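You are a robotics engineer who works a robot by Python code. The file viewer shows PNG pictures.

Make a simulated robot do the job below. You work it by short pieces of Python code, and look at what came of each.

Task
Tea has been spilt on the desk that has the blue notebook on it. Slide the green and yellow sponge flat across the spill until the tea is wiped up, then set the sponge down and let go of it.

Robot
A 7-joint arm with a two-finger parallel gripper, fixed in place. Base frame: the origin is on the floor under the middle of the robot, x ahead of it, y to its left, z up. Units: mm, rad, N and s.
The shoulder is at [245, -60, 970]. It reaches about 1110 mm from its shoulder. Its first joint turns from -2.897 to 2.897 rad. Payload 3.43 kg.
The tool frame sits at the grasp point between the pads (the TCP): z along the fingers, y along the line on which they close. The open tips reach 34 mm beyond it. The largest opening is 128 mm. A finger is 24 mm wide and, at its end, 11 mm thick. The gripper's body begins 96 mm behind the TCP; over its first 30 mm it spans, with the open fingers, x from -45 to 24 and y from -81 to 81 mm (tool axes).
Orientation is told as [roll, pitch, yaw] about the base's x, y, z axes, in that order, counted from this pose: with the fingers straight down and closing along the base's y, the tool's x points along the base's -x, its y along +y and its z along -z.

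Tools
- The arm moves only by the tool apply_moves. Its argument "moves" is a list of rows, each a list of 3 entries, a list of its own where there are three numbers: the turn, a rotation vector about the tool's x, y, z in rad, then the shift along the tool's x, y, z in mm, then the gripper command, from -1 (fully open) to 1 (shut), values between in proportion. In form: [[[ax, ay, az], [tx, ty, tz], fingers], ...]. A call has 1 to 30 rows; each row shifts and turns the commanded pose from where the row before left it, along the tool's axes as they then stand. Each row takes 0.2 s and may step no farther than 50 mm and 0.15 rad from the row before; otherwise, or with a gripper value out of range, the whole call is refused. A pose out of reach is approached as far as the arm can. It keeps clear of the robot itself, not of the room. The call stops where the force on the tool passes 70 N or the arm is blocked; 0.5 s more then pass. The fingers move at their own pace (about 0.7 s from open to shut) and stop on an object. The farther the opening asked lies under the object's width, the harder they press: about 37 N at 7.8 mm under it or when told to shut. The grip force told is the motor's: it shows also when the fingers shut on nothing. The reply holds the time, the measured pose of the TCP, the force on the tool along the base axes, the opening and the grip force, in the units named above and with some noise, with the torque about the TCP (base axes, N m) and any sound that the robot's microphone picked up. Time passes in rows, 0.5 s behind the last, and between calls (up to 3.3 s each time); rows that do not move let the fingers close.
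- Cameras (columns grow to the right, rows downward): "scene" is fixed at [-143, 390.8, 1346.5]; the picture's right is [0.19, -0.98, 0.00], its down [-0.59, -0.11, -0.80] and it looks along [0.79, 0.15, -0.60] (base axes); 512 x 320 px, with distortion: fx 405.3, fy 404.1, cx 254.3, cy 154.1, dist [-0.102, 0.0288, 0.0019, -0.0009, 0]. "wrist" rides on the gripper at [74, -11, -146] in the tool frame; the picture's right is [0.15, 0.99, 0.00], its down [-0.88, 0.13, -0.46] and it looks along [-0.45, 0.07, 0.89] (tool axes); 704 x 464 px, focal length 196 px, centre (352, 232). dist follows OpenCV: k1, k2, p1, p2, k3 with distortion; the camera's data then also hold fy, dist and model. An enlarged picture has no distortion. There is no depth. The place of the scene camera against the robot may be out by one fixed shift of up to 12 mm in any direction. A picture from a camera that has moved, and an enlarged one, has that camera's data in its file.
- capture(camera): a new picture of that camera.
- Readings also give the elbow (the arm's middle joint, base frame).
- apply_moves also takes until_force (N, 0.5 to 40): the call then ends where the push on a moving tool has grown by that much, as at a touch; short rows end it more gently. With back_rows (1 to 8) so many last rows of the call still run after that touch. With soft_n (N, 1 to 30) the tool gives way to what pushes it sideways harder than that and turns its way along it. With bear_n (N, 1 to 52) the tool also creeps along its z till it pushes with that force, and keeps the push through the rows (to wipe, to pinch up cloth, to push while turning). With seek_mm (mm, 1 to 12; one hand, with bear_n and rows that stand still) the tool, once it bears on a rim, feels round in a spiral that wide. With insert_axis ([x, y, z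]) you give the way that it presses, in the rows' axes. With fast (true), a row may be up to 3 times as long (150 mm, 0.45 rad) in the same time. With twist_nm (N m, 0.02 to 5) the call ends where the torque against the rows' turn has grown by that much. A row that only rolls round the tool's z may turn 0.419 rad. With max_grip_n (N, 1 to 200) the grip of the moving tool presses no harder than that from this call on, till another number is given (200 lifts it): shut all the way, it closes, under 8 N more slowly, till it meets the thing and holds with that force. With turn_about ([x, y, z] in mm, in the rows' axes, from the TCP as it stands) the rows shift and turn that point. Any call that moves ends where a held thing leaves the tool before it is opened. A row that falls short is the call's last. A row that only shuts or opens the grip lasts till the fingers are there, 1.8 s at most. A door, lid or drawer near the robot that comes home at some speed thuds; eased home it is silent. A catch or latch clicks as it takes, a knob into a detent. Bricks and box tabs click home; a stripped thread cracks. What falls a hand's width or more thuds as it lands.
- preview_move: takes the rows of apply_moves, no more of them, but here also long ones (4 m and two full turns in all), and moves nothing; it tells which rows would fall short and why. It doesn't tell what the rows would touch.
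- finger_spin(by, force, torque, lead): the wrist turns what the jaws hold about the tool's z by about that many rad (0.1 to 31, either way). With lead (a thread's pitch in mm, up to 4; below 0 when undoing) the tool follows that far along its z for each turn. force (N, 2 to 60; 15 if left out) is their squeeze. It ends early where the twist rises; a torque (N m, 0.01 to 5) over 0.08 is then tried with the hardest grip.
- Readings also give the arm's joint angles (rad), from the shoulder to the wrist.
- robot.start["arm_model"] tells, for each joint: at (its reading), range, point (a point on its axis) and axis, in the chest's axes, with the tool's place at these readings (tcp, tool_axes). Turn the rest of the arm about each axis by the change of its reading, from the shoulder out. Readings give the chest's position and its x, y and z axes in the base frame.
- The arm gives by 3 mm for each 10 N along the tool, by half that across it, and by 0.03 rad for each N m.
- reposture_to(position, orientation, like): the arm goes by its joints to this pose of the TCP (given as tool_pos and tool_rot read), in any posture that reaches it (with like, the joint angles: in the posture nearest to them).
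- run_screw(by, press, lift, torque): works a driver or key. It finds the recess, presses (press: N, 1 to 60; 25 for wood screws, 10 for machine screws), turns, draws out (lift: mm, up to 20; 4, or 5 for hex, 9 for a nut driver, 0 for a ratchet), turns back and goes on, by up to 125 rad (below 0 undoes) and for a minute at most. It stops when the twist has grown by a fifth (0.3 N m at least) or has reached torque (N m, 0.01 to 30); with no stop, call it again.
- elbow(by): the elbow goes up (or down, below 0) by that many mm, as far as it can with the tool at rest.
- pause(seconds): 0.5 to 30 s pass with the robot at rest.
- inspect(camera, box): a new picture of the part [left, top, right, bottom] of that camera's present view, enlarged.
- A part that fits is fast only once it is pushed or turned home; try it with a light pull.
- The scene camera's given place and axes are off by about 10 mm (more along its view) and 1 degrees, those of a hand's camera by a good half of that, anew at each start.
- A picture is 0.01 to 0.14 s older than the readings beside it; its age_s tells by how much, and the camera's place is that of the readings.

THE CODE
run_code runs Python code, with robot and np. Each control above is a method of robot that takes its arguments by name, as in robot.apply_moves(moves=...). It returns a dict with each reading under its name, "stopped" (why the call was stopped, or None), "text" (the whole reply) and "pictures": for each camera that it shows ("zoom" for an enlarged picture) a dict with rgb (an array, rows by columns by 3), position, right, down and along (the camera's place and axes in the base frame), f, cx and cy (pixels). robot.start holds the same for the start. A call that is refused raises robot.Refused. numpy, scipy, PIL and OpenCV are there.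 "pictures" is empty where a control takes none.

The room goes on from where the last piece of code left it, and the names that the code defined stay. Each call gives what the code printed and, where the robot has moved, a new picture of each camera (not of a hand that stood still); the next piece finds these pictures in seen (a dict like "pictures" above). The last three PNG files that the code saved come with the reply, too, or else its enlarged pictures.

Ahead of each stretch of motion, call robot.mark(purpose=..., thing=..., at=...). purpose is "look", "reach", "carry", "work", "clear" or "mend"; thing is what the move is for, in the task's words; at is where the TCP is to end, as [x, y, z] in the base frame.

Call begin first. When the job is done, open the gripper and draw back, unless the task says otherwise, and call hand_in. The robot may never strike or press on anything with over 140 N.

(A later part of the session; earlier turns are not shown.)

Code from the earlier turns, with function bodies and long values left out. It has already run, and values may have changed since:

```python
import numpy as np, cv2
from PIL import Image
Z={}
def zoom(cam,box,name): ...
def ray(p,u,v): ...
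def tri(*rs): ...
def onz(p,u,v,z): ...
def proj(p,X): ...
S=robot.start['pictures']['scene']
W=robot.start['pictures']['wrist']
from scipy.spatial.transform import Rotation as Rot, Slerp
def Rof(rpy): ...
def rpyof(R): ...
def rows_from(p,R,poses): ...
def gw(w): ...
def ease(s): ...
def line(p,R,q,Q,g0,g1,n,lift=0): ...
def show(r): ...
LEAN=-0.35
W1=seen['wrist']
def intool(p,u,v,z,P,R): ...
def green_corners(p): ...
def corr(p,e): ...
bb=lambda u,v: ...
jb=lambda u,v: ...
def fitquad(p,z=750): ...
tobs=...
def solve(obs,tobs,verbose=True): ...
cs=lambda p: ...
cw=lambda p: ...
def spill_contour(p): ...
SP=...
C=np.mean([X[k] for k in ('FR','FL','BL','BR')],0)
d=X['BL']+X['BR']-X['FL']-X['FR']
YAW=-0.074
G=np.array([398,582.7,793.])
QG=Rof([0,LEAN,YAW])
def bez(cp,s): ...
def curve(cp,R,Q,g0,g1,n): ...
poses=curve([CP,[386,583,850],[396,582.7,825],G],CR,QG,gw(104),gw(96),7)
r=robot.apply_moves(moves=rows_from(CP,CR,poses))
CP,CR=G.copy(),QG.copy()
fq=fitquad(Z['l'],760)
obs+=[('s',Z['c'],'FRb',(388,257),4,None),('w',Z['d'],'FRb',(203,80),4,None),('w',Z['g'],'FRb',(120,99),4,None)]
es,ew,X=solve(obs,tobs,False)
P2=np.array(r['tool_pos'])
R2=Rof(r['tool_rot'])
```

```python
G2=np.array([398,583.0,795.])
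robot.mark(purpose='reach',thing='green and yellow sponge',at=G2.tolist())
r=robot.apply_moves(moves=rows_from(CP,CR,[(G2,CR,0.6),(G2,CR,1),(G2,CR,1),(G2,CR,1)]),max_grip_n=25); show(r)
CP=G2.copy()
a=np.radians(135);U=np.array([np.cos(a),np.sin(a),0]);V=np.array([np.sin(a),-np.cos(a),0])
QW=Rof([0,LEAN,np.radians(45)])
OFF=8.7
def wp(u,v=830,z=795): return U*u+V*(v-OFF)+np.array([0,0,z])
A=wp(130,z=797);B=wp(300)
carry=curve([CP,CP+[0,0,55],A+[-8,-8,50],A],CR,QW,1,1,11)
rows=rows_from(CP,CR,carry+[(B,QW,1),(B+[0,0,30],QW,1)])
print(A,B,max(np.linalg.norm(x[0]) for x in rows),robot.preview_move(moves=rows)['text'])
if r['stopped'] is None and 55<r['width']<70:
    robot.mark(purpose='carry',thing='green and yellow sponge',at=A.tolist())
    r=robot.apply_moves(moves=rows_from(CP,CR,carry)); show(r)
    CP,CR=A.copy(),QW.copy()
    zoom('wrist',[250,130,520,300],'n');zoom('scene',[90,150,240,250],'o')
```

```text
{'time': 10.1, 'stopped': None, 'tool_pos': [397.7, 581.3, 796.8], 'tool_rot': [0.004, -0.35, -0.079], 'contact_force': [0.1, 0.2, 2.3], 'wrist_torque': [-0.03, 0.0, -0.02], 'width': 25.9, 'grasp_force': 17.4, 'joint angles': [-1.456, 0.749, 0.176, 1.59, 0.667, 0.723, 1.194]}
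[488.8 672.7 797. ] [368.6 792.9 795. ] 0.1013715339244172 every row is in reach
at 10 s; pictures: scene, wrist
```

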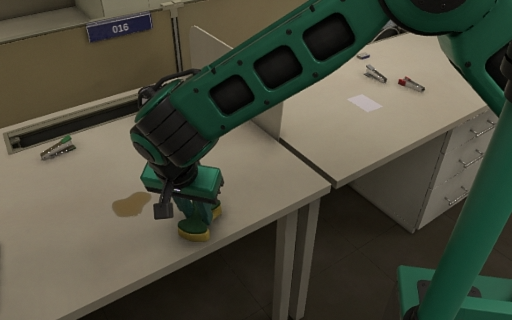

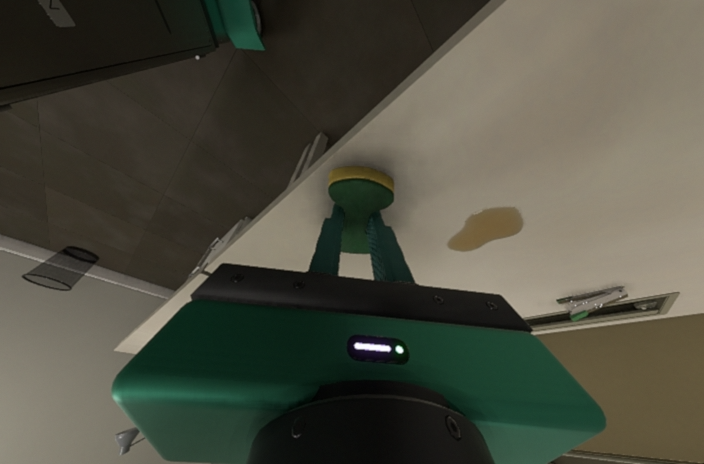

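```python
print(r['text'])
zoom('wrist',[290,150,440,285],'n');zoom('scene',[160,185,245,250],'o')
```

```text
time: 10.1
tool_pos: [397.7, 581.3, 796.8]
tool_rot: [0.004, -0.35, -0.079]
contact_force: [0.1, 0.2, 2.3]
mean force: [-0.44, 0.11, 3.9]
wrist_torque: [-0.03, 0.0, -0.02]
width: 25.9
grasp_force: 17.4
joint angles: [-1.456, 0.749, 0.176, 1.59, 0.667, 0.723, 1.194]
elbow: [277.7, 278.9, 1274.4]
joints allow a turn about the tool's z of: [2.094, -3.142]
chest position: [258.4, -0.8, 965.9]
chest axes: [[0.9999, 0.0001, -0.0136], [-0.0001, 1.0, 0.0], [0.0136, 0.0, 0.9999]]
n (464, 704, 3) {'position': array([277.3, 579.2, 907.3]), 'right': array([-0.1,  1. , -0. ]), 'down': array([0.7, 0.1, 0.7]), 'along': array([ 0.7,  0. , -0.7]), 'f': 672.8, 'cx': 307.3, 'cy': 281.8, 'age_s': 0.026}
o (320, 512, 3) {'position': array([-143. ,  390.8, 1346.5]), 'right': array([ 0.2, -1. ,  0. ]), 'down': array([-0.6, -0.1, -0.8]), 'along': array([ 0.8,  0.2, -0.6]), 'f': 1964.2, 'cx': 509.0, 'cy': -150.3, 'age_s': 0.091}
at 10 s; pictures: n.png, o.png
```

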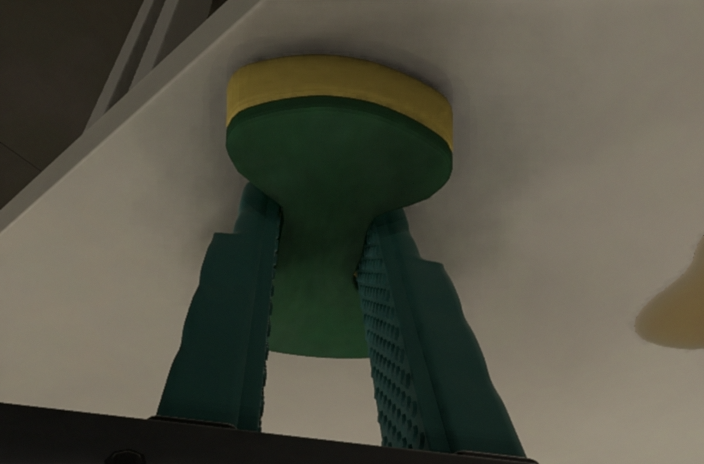

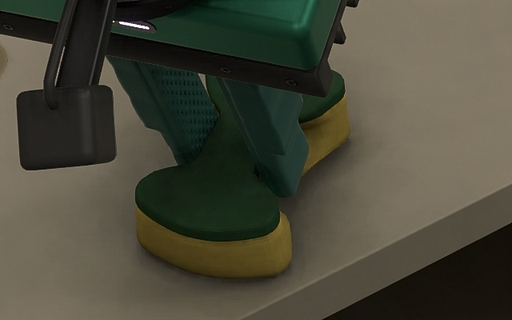

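```python
GR=gw(46)
robot.mark(purpose='mend',thing='green and yellow sponge',at=CP.tolist())
r=robot.apply_moves(moves=rows_from(CP,CR,[(CP,CR,GR),(CP,CR,GR)])); show(r)
if r['stopped'] is None and r['grasp_force']>4:
    A=wp(130,z=799)
    carry=curve([CP,CP+[0,0,55],A+[-8,-8,50],A],CR,QW,GR,GR,11)
    robot.mark(purpose='carry',thing='green and yellow sponge',at=A.tolist())
    r=robot.apply_moves(moves=rows_from(CP,CR,carry)); show(r)
    CP,CR=A.copy(),QW.copy()
zoom('wrist',[250,130,520,300],'n');zoom('scene',[90,150,240,250],'o')
```

```text
{'time': 11.1, 'stopped': None, 'tool_pos': [399.3, 581.0, 794.6], 'tool_rot': [0.004, -0.349, -0.079], 'contact_force': [0.4, 0.5, 0.9], 'wrist_torque': [0.04, -0.01, 0.0], 'width': 47.8, 'grasp_force': 6.0, 'joint angles': [-1.454, 0.749, 0.176, 1.592, 0.665, 0.719, 1.196]}
{'time': 14.0, 'stopped': 'stopped in row 11: the held thing left the tool; the commanded pose is now the measured one', 'tool_pos': [487.2, 672.3, 802.9], 'tool_rot': [-0.001, -0.349, 0.774], 'contact_force': [-0.4, -0.1, -0.4], 'wrist_torque': [0.03, -0.02, -0.03], 'width': 47.0, 'grasp_force': 5.6, 'joint angles': [-1.33, 0.789, 0.054, 1.454, 0.29, 0.581, 0.387]}
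n (464, 704, 3) {'position': array([409.2, 581. , 914. ]), 'right': array([-0.8,  0.6, -0. ]), 'down': array([0.4, 0.6, 0.7]), 'along': array([ 0.5,  0.6, -0.7]), 'f': 510.4, 'cx': 266.0, 'cy': 276.3, 'age_s': 0.023}
o (320, 512, 3) {'position': array([-143. ,  390.8, 1346.5]), 'right': array([ 0.2, -1. ,  0. ]), 'down': array([-0.6, -0.1, -0.8]), 'along': array([ 0.8,  0.2, -0.6]), 'f': 1267.6, 'cx': 540.5, 'cy': 13.5, 'age_s': 0.055}
at 14 s; pictures: scene, wrist, n.png, o.png
```

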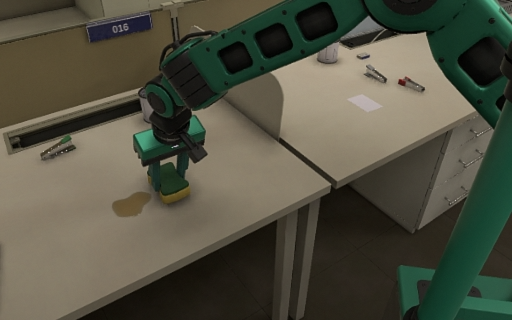

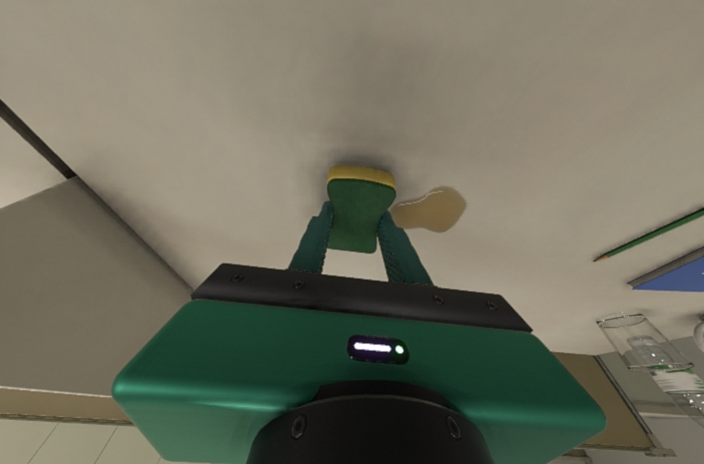

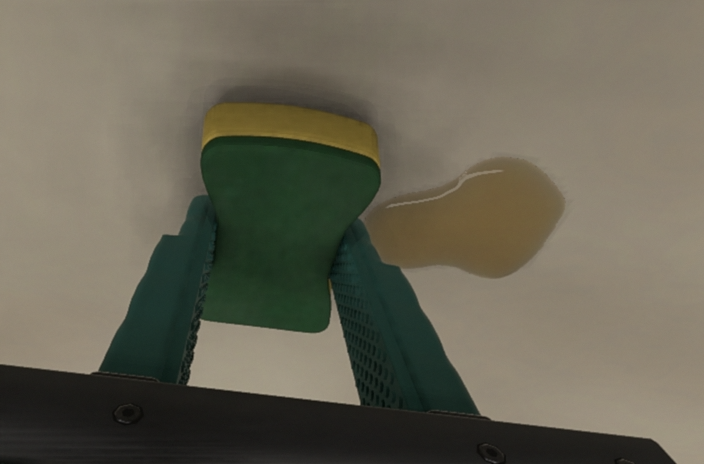

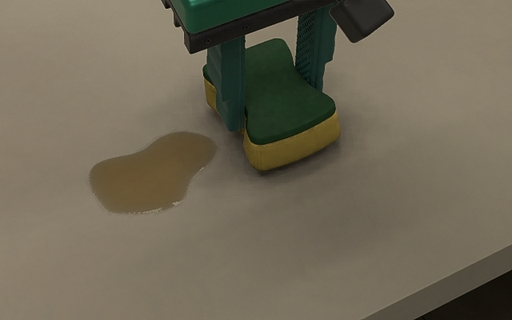

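```python
W3=seen['wrist']
CP=np.array(r['tool_pos'],float);CR=Rof(r['tool_rot'])
p=zoom('wrist',[560,190,704,420],'p')
for nm,uv in (('pencil tip',(594,261)),('notebook corner',(629,284)),('glass base',(620,322))): print(nm,onz(cw(W3),*uv,750))
print('spill',[np.round([onz(cw(Z['n']),u,v,749)@U,onz(cw(Z['n']),u,v,749)@V]).tolist() for u,v in ((565,205),(505,157),(495,277),(368,220))])
for uv in ((203,136),(383,158),(328,333)):
    x=onz(cw(Z['n']),*uv,778+8);print('sponge',x@U,x@V)
```

```text
p (464, 704, 3) {'position': array([409.2, 581. , 914. ]), 'right': array([-0.8,  0.6, -0. ]), 'down': array([0.4, 0.6, 0.7]), 'along': array([ 0.5,  0.6, -0.7]), 'f': 394.9, 'cx': -6.1, 'cy': 84.7, 'age_s': 0.023}
pencil tip [273.4 973.3 750. ]
notebook corner [ 223.  1089.2  750. ]
glass base [ 208.6 1311.9  750. ]
spill [[258.0, 814.0], [221.0, 795.0], [249.0, 863.0], [176.0, 836.0]]
sponge 101.65225922272802 780.3563782216662
sponge 160.9829631229161 779.3729496830998
sponge 164.0339898477295 876.4689152357752
at 14 s; pictures: p.png
```

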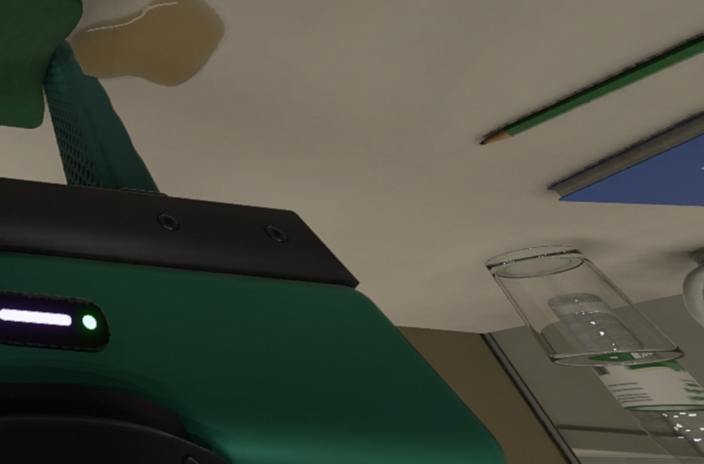

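```python
GR=gw(42)
A=wp(131,v=831,z=795)
DOWN=(QW.T@np.array([0,0,-1.])).tolist()
robot.mark(purpose='work',thing='spilt tea',at=A.tolist())
r=robot.apply_moves(moves=rows_from(CP,CR,[(A+[0,0,2],QW,GR),(A,QW,GR),(A,QW,GR),(A,QW,GR),(A,QW,GR)]),bear_n=4,insert_axis=DOWN); print(r['text'])
zoom('wrist',[250,130,520,300],'n');zoom('scene',[110,155,210,225],'o')
```

```text
time: 15.1
tool_pos: [487.8, 674.6, 794.9]
tool_rot: [0.003, -0.347, 0.782]
contact_force: [-0.3, -0.5, 3.9]
mean force: [-0.43, -0.52, 3.51]
wrist_torque: [0.03, 0.0, 0.01]
width: 43.3
grasp_force: 7.6
joint angles: [-1.325, 0.803, 0.054, 1.452, 0.281, 0.567, 0.382]
elbow: [330.0, 285.1, 1254.6]
joints allow a turn about the tool's z of: [3.142, -4.363]
chest position: [258.4, -0.8, 965.9]
chest axes: [[0.9999, 0.0, -0.0136], [0.0, 1.0, 0.0], [0.0136, 0.0, 0.9999]]
n (464, 704, 3) {'position': array([411.4, 581.5, 905.4]), 'right': array([-0.8,  0.6, -0. ]), 'down': array([0.4, 0.6, 0.7]), 'along': array([ 0.5,  0.6, -0.7]), 'f': 510.4, 'cx': 266.0, 'cy': 276.3, 'age_s': 0.044}
o (320, 512, 3) {'position': array([-143. ,  390.8, 1346.5]), 'right': array([ 0.2, -1. ,  0. ]), 'down': array([-0.6, -0.1, -0.8]), 'along': array([ 0.8,  0.2, -0.6]), 'f': 1820.2, 'cx': 684.1, 'cy': -3.7, 'age_s': 0.077}
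at 15 s; pictures: scene, wrist, n.png, o.png
```

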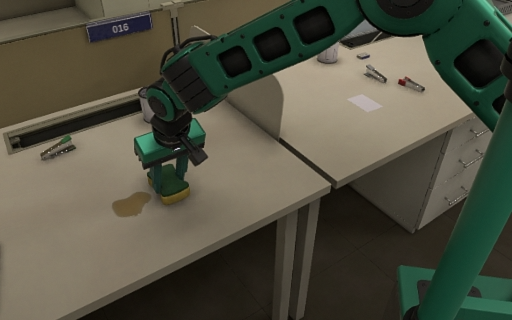

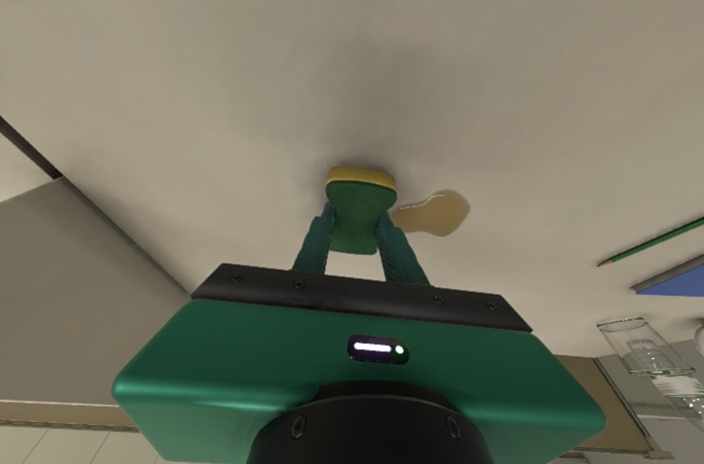

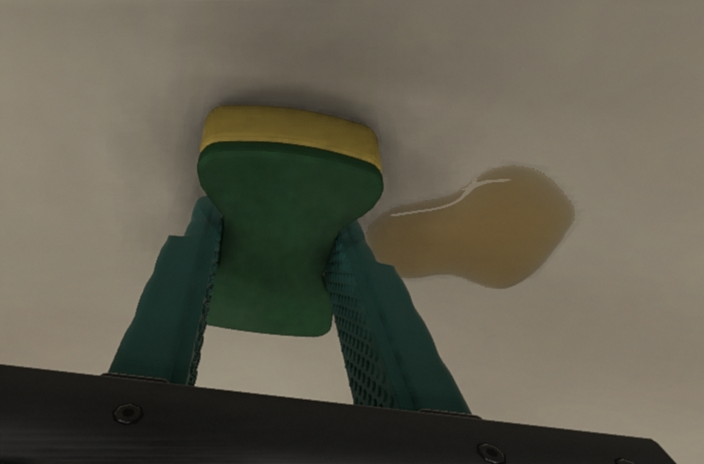

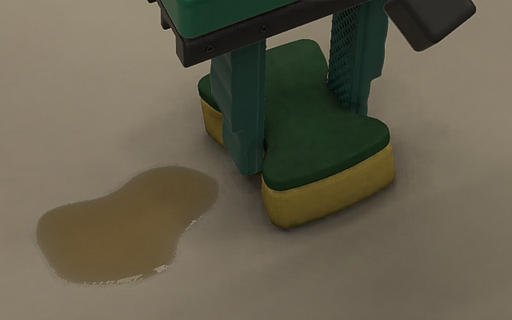

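```python
CP,CR=A.copy(),QW.copy()
B=wp(298,v=831,z=795)
robot.mark(purpose='work',thing='spilt tea',at=B.tolist())
r=robot.apply_moves(moves=rows_from(CP,CR,line(CP,CR,B,QW,GR,GR,16)),bear_n=4,insert_axis=DOWN); print(r['text'])
CP=B.copy()
zoom('wrist',[170,120,450,300],'n');zoom('scene',[70,150,210,245],'o')
```

```text
time: 18.7
tool_pos: [371.0, 792.4, 793.6]
tool_rot: [0.001, -0.349, 0.781]
contact_force: [1.6, -0.8, 5.4]
wrist_torque: [-0.07, -0.05, -0.03]
width: 43.3
grasp_force: 7.6
joint angles: [-1.539, 1.044, 0.019, 0.963, 0.407, 0.834, 0.419]
elbow: [256.4, 357.2, 1162.0]
joints allow a turn about the tool's z of: [3.665, -5.061]
chest position: [258.4, -0.9, 965.9]
chest axes: [[0.9999, 0.0, -0.0136], [0.0, 1.0, 0.0001], [0.0136, -0.0001, 0.9999]]
n (464, 704, 3) {'position': array([294.1, 699.3, 904.1]), 'right': array([-0.8,  0.6, -0.1]), 'down': array([0.4, 0.6, 0.7]), 'along': array([ 0.5,  0.6, -0.7]), 'f': 492.2, 'cx': 457.6, 'cy': 287.3, 'age_s': 0.027}
o (320, 512, 3) {'position': array([-143. ,  390.8, 1346.5]), 'right': array([ 0.2, -1. ,  0. ]), 'down': array([-0.6, -0.1, -0.8]), 'along': array([ 0.8,  0.2, -0.6]), 'f': 1329.7, 'cx': 638.2, 'cy': 14.1, 'age_s': 0.092}
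at 19 s; pictures: scene, wrist, n.png, o.png
```

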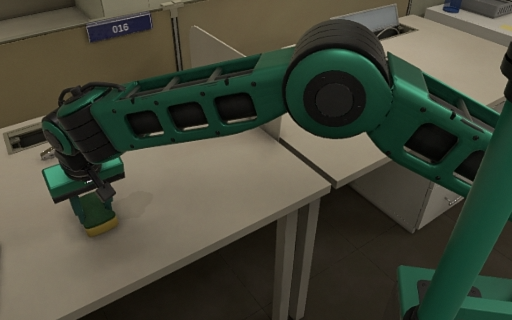

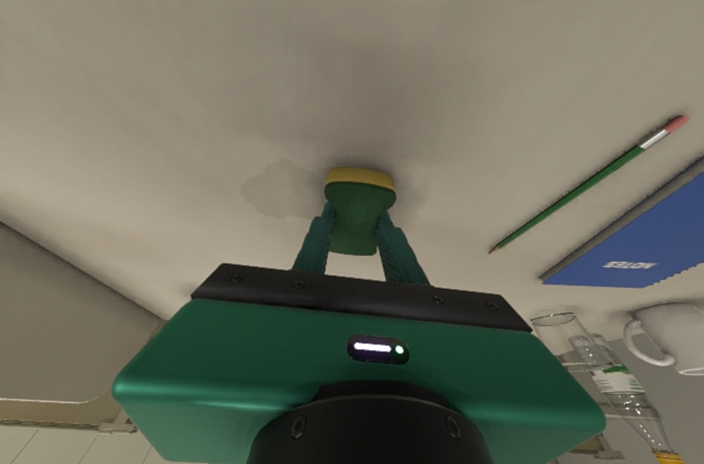

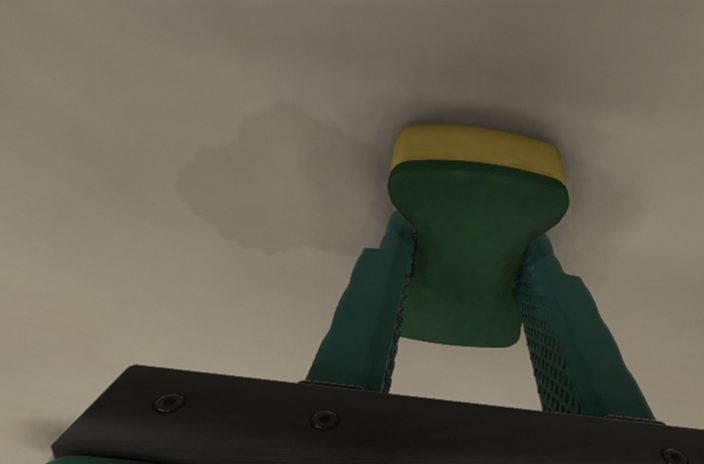

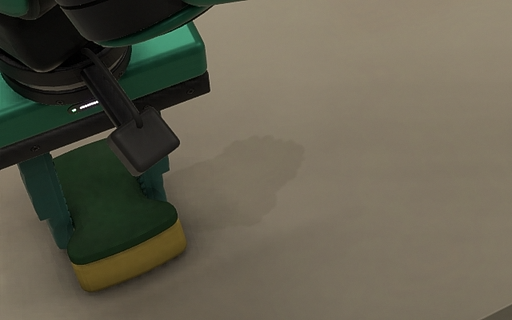

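```python
def topdown(p,name,u0=80,u1=380,v0=740,v1=920,s=3):
    uu,vv=np.meshgrid(np.arange(u0,u1,1/s),np.arange(v0,v1,1/s))
    Xw=uu[...,None]*U+vv[...,None]*V+np.array([0,0,749.])
    d=Xw-p['position'];z=d@p['along']
    mx=(p['cx']+p['f']*(d@p['right'])/z).astype(np.float32);my=(p['cy']+p['f']*(d@p['down'])/z).astype(np.float32)
    im=cv2.remap(p['rgb'],mx,my,cv2.INTER_LINEAR).astype(float)
    med=np.median(im[im.sum(-1)>250],axis=0)
    im=np.clip((im-med)*4+140,0,255).astype(np.uint8).copy()
    for u in range(u0+20,u1,40): cv2.putText(im,str(u),((u-u0)*s-12,12),0,.4,(255,0,0));cv2.line(im,((u-u0)*s,14),((u-u0)*s,22),(255,0,0))
    for v in range(v0+20,v1,20): cv2.putText(im,str(v),(12,(v-v0)*s+4),0,.4,(255,0,0));cv2.line(im,(0,(v-v0)*s),(10,(v-v0)*s),(255,0,0))
    cv2.polylines(im,[np.round(np.c_[(SP@U[:2]-u0)*s,(SP@V[:2]-v0)*s]).astype(np.int32)],True,(0,0,255),1)
    Image.fromarray(im).save(name+'.png')
topdown(cw(Z['n']),'tn');topdown(cs(Z['o']),'to')
```

```text
at 19 s; pictures: tn.png, to.png
```

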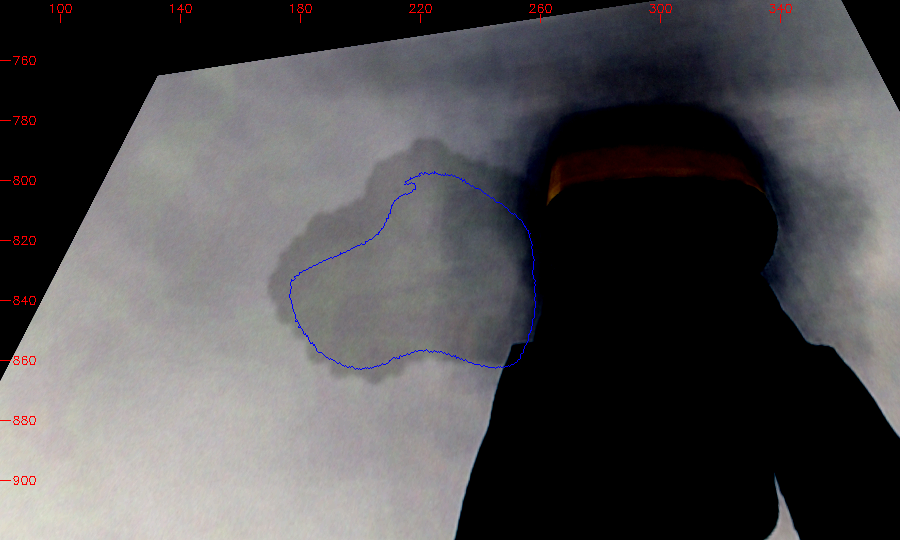

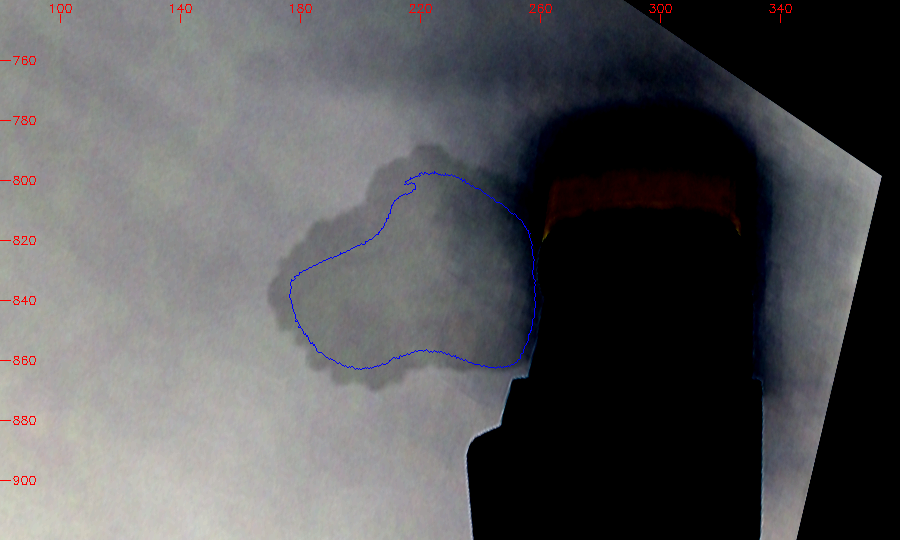

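```python
A2=wp(124,v=829,z=795)
robot.mark(purpose='work',thing='spilt tea',at=A2.tolist())
r=robot.apply_moves(moves=rows_from(CP,CR,line(CP,CR,A2,QW,GR,GR,16)),bear_n=4,insert_axis=DOWN); print(r['text'])
CP=A2.copy()
zoom('wrist',[300,120,580,300],'n');zoom('scene',[65,155,205,245],'o')
topdown(cs(Z['o']),'to')
```

```text
time: 22.4
tool_pos: [492.5, 668.0, 793.9]
tool_rot: [0.004, -0.35, 0.783]
contact_force: [-1.2, 0.8, 3.9]
wrist_torque: [0.11, 0.02, 0.01]
width: 43.3
grasp_force: 7.6
joint angles: [-1.307, 0.794, 0.072, 1.473, 0.286, 0.55, 0.372]
elbow: [331.7, 278.1, 1258.6]
joints allow a turn about the tool's z of: [3.142, -4.363]
chest position: [258.4, -0.8, 965.9]
chest axes: [[0.9999, 0.0, -0.0136], [0.0, 1.0, 0.0], [0.0136, 0.0, 0.9999]]
n (464, 704, 3) {'position': array([415.5, 574.9, 904.7]), 'right': array([-0.8,  0.6, -0. ]), 'down': array([0.4, 0.6, 0.7]), 'along': array([ 0.5,  0.6, -0.7]), 'f': 492.2, 'cx': 130.7, 'cy': 287.3, 'age_s': 0.026}
o (320, 512, 3) {'position': array([-143. ,  390.8, 1346.5]), 'right': array([ 0.2, -1. ,  0. ]), 'down': array([-0.6, -0.1, -0.8]), 'along': array([ 0.8,  0.2, -0.6]), 'f': 1400.9, 'cx': 676.5, 'cy': -2.6, 'age_s': 0.091}
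at 22 s; pictures: scene, wrist, n.png, o.png, to.png
```

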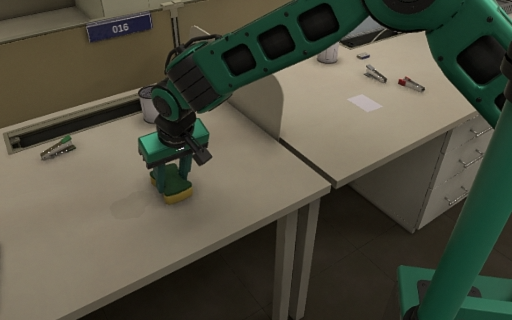

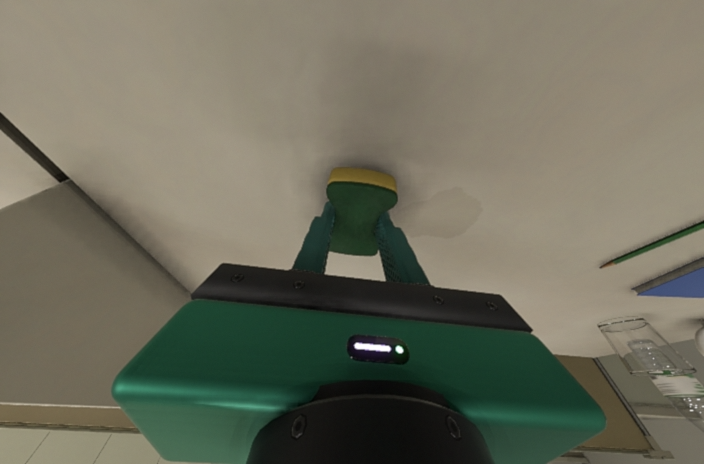

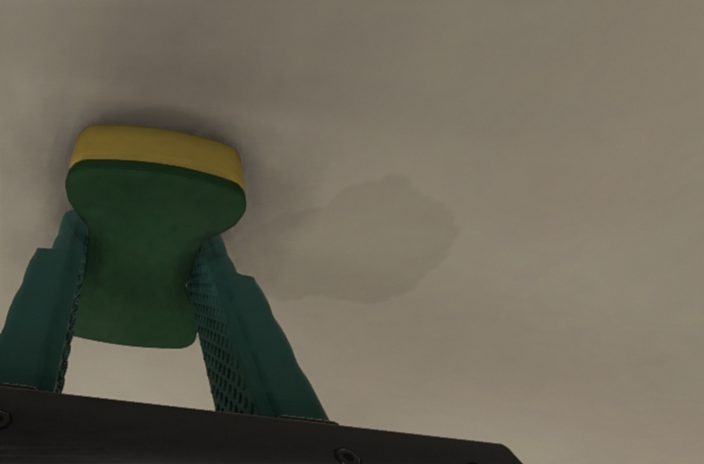

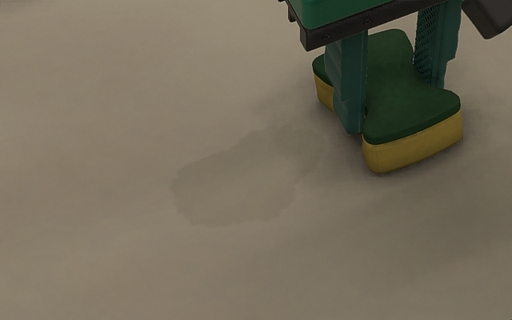

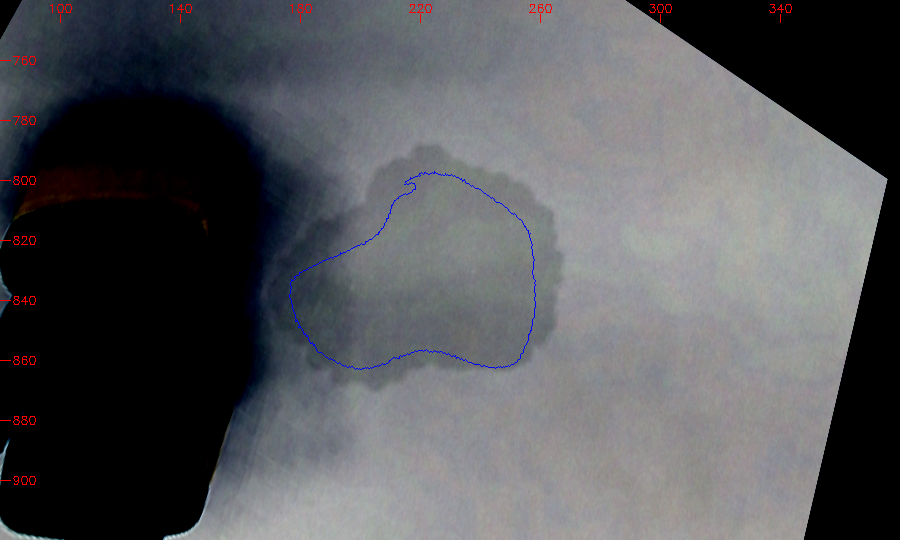

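```python
topdown(cw(Z['n']),'tn2')
def step(fn,u,v,du,dv,w=3):
    im=np.array(Image.open(fn)).astype(float)
    out=[]
    for k in range(-10,11,2):
        x=int((u+du*k-80)*3);y=int((v+dv*k-740)*3)
        out.append(im[y-w:y+w+1,x-w:x+w+1].mean()/4)
    return np.array(out)-out[0]
for fn in ('tn.png','tn2.png','to.png'):
    print(fn,step(fn,223,788,0,1),step(fn,204,868,0,-1),step(fn,207,798,.7,.7),sep='\n')
p=zoom('scene',[100,182,165,226],'q')
a=p['rgb'].astype(float)
for nm,(u,v) in (('in',(235,830)),('in2',(225,805)),('out',(280,830)),('out2',(225,778)),('out3',(235,878))):
    x,y=proj(cs(p),U*u+V*v+[0,0,749]).astype(int);print(nm,a[y-5:y+5,x-5:x+5].mean((0,1)))
```

```text
tn.png
[ 0.   0.6  0.9  0.6 -2.7 -5.5 -5.4 -4.8 -4.4 -4.2 -5. ]
[  0.   -0.3  -0.6  -0.4  -0.6  -4.1  -8.5  -8.8 -10.3  -9.4 -10.2]
[ 0.   0.1  0.4 -0.9 -5.1 -5.6 -5.9 -5.5 -6.  -6.9 -7. ]
tn2.png
[ 0.   0.6  1.4  1.5  1.3 -2.9 -5.4 -5.2 -4.8 -4.5 -5.6]
[ 0.  13.  13.2 12.3  9.6  5.3  4.2  3.8  2.7  2.7  3.1]
[ 0.   0.2  0.7  1.1  0.6 -4.  -3.9 -3.5 -3.1 -3.4 -4.4]
to.png
[ 0.   0.7  1.2  2.   1.8 -1.2 -4.6 -4.4 -3.7 -3.5 -4.9]
[  0.   -0.5  -1.4  -1.8  -6.1  -9.3 -11.  -11.5 -12.4 -12.4 -13. ]
[ 0.   0.8  1.5  2.5  0.3 -3.1 -2.6 -2.2 -2.1 -2.2 -2.8]
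q (320, 512, 3) {'position': array([-143. ,  390.8, 1346.5]), 'right': array([ 0.2, -1. ,  0. ]), 'down': array([-0.6, -0.1, -0.8]), 'along': array([ 0.8,  0.2, -0.6]), 'f': 2873.2, 'cx': 1129.3, 'cy': -199.0, 'age_s': 0.091}
in [128.3 117.7  99.4]
in2 [128.4 118.8  99. ]
out [135.3 125.  106.1]
out2 [129.7 119.2 101.8]
out3 [132.  121.5 103.1]
at 22 s; pictures: tn2.png, q.png
```

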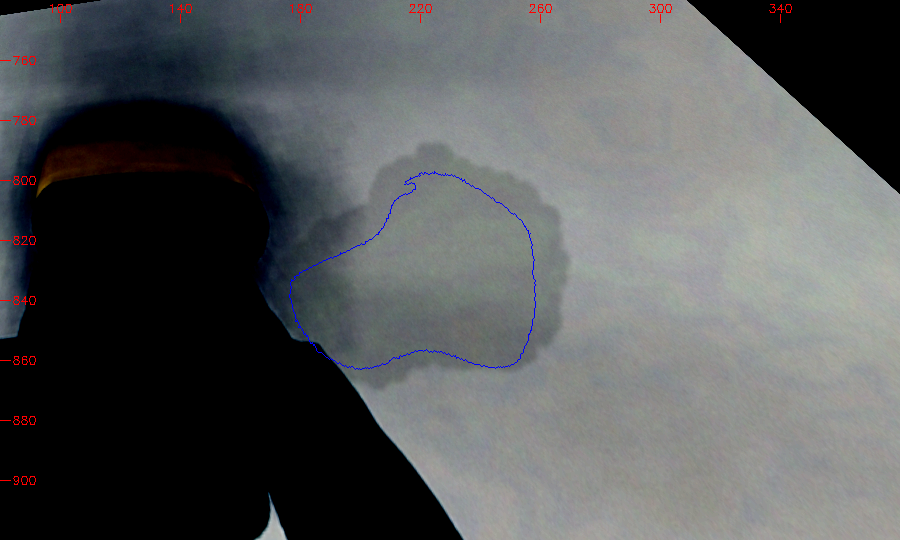

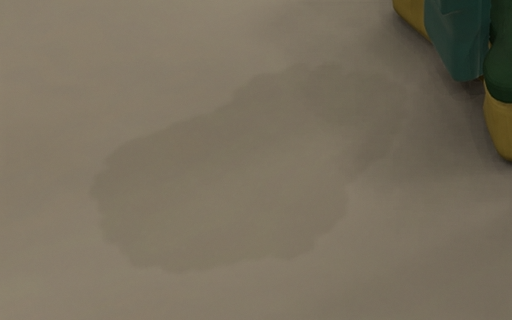

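```python
r=robot.pause(seconds=15);show(r)
zoom('scene',[65,155,205,245],'o2');topdown(cs(Z['o2']),'to2')
for fn in ('to.png','to2.png'):
    print(fn,step(fn,223,788,0,1),step(fn,267,828,-1,0),step(fn,207,798,.7,.7),sep='\n')
```

```text
{'time': 37.4, 'stopped': None, 'tool_pos': [492.5, 668.0, 794.0], 'tool_rot': [0.007, -0.349, 0.784], 'contact_force': [-1.6, 0.9, 4.4], 'wrist_torque': [0.08, 0.03, 0.03], 'width': 43.3, 'grasp_force': 7.1, 'joint angles': [-1.307, 0.794, 0.072, 1.473, 0.288, 0.55, 0.372]}
o2 (320, 512, 3) {'position': array([-143. ,  390.8, 1346.5]), 'right': array([ 0.2, -1. ,  0. ]), 'down': array([-0.6, -0.1, -0.8]), 'along': array([ 0.8,  0.2, -0.6]), 'f': 1400.9, 'cx': 676.5, 'cy': -2.6, 'age_s': 0.09}
to.png
[ 0.   0.7  1.2  2.   1.8 -1.2 -4.6 -4.4 -3.7 -3.5 -4.9]
[ 0.  -0.4  0.2  0.5 -0.4 -5.2 -7.8 -7.9 -8.1 -8.  -9.5]
[ 0.   0.8  1.5  2.5  0.3 -3.1 -2.6 -2.2 -2.1 -2.2 -2.8]
to2.png
[0.  0.5 1.6 1.9 2.  1.8 0.9 0.8 1.3 1.5 0.1]
[ 0.  -0.2  0.1  0.5  0.3 -0.9 -2.2 -2.5 -3.1 -2.9 -4.9]
[0.  0.9 1.6 2.2 2.6 2.6 2.9 3.1 3.3 3.5 2.1]
at 37 s; pictures: scene, wrist, o2.png, to2.png
```

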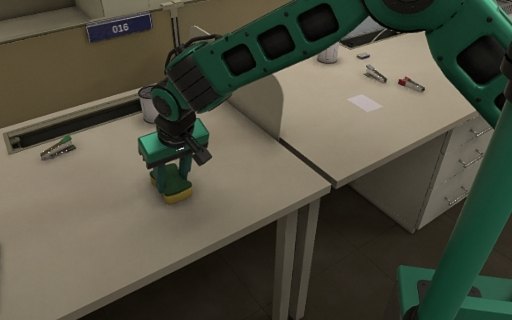

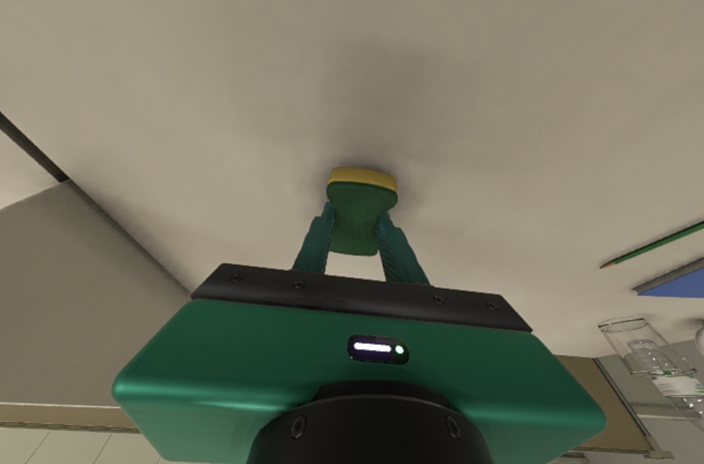

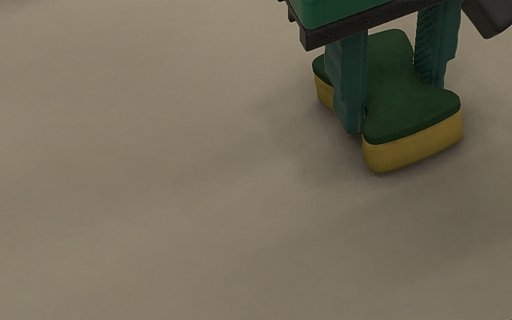

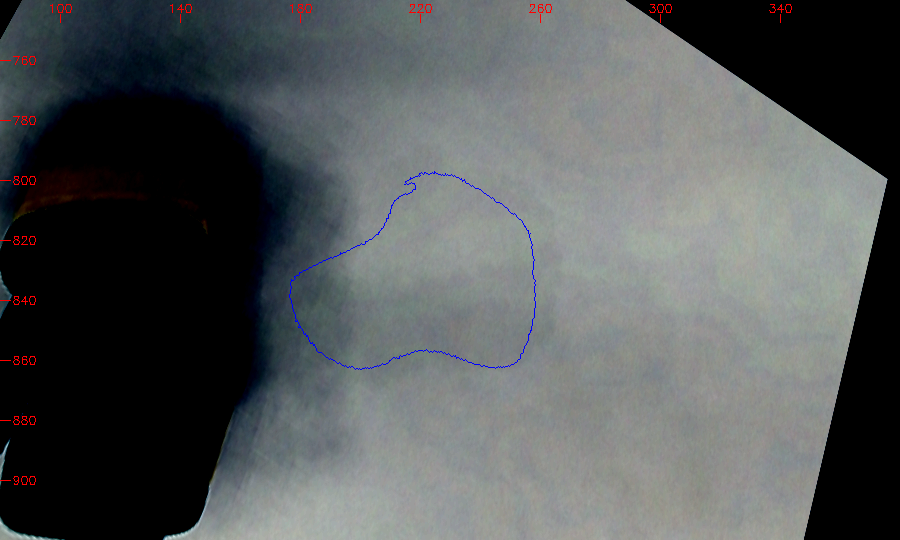

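```python
CP=np.array([A2[0],A2[1],792.8]);CR=QW.copy()
D=np.array([414,598,795.5]);QD=Rof([0,LEAN,0.12])
poses=curve([CP,CP+[0,0,45],D+[0,0,40],D],CR,QD,GR,GR,10)
robot.mark(purpose='carry',thing='green and yellow sponge',at=D.tolist())
r=robot.apply_moves(moves=rows_from(CP,CR,poses)); show(r)
CP,CR=D.copy(),QD.copy()
```

```text
{'time': 39.8, 'stopped': None, 'tool_pos': [414.9, 598.2, 795.1], 'tool_rot': [0.0, -0.349, 0.117], 'contact_force': [0.3, 0.4, 2.9], 'wrist_torque': [0.02, -0.02, 0.02], 'width': 43.3, 'grasp_force': 7.7, 'joint angles': [-1.421, 0.749, 0.18, 1.588, 0.625, 0.656, 1.004]}
at 40 s; pictures: scene, wrist
```

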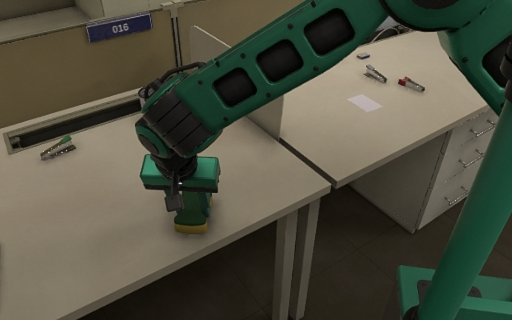

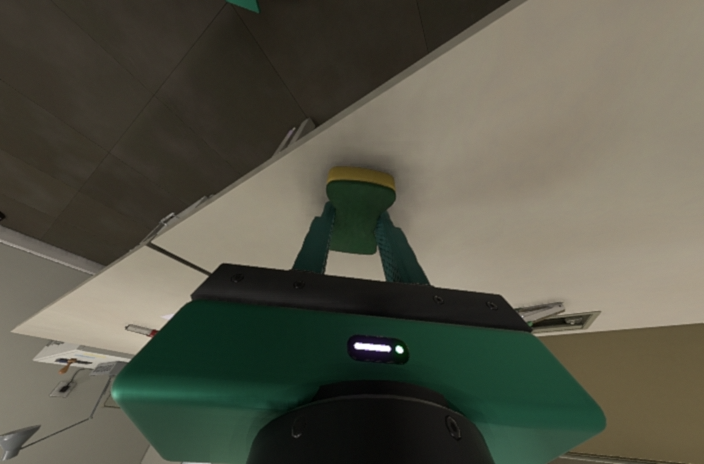

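```python
E=D+np.array([-10,-45,150])
poses=[(D,QD,gw(75)),(D,QD,gw(100)),(D,QD,gw(105))]+curve([D,D+[-5,0,90],E],QD,QD,gw(105),-1,7)
robot.mark(purpose='clear',thing='green and yellow sponge',at=E.tolist())
r=robot.apply_moves(moves=rows_from(CP,CR,poses)); show(r)
CP=E.copy()
zoom('wrist',[290,90,540,255],'r');zoom('scene',[80,160,240,260],'s')
```

```text
{'time': 42.6, 'stopped': None, 'tool_pos': [406.5, 551.0, 943.8], 'tool_rot': [0.005, -0.347, 0.117], 'contact_force': [0.5, 0.3, -0.1], 'wrist_torque': [-0.01, 0.0, -0.01], 'width': 126.2, 'grasp_force': 0.1, 'joint angles': [-1.442, 0.492, 0.171, 1.634, 0.702, 0.85, 0.897]}
r (464, 704, 3) {'position': array([ 287.9,  526.7, 1054.9]), 'right': array([-0.3,  1. , -0. ]), 'down': array([0.7, 0.2, 0.7]), 'along': array([ 0.7,  0.2, -0.7]), 'f': 550.5, 'cx': 174.8, 'cy': 399.3, 'age_s': 0.033}
s (320, 512, 3) {'position': array([-143. ,  390.8, 1346.5]), 'right': array([ 0.2, -1. ,  0. ]), 'down': array([-0.6, -0.1, -0.8]), 'along': array([ 0.8,  0.2, -0.6]), 'f': 1263.2, 'cx': 556.1, 'cy': -18.3, 'age_s': 0.066}
at 43 s; pictures: scene, wrist, r.png, s.png
```

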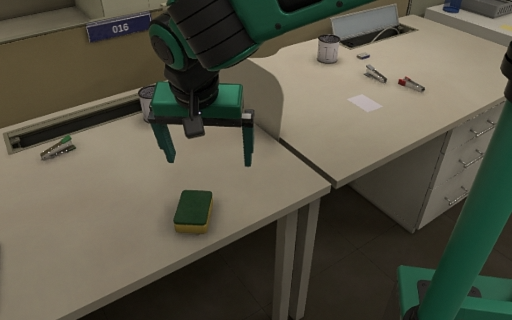

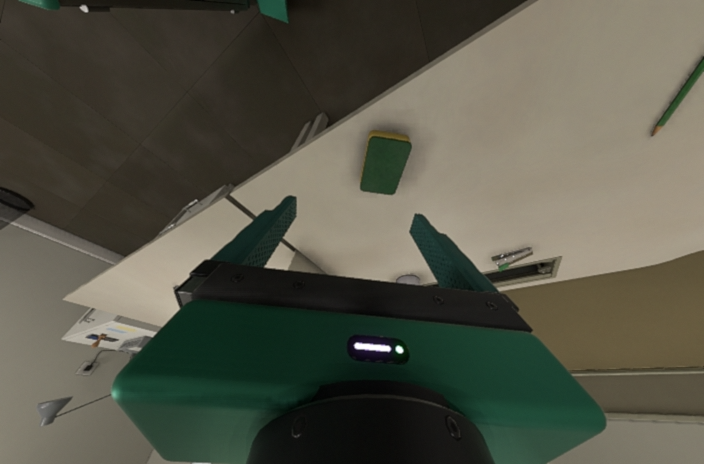

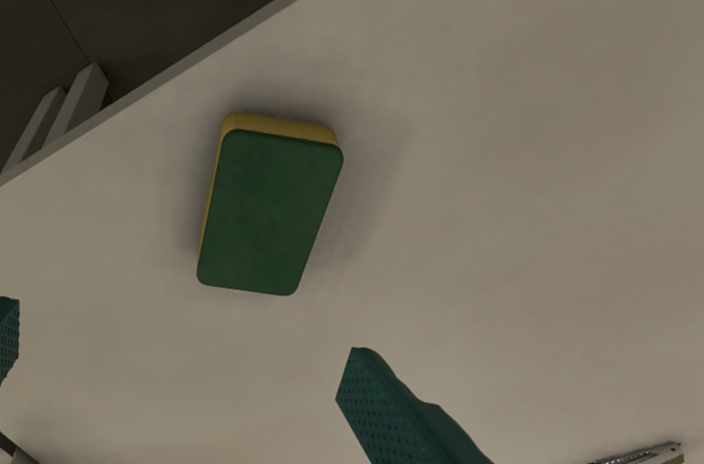

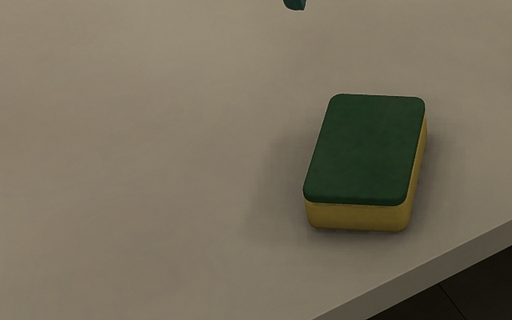

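Request:
hand_in()

```text
Handed in.
```

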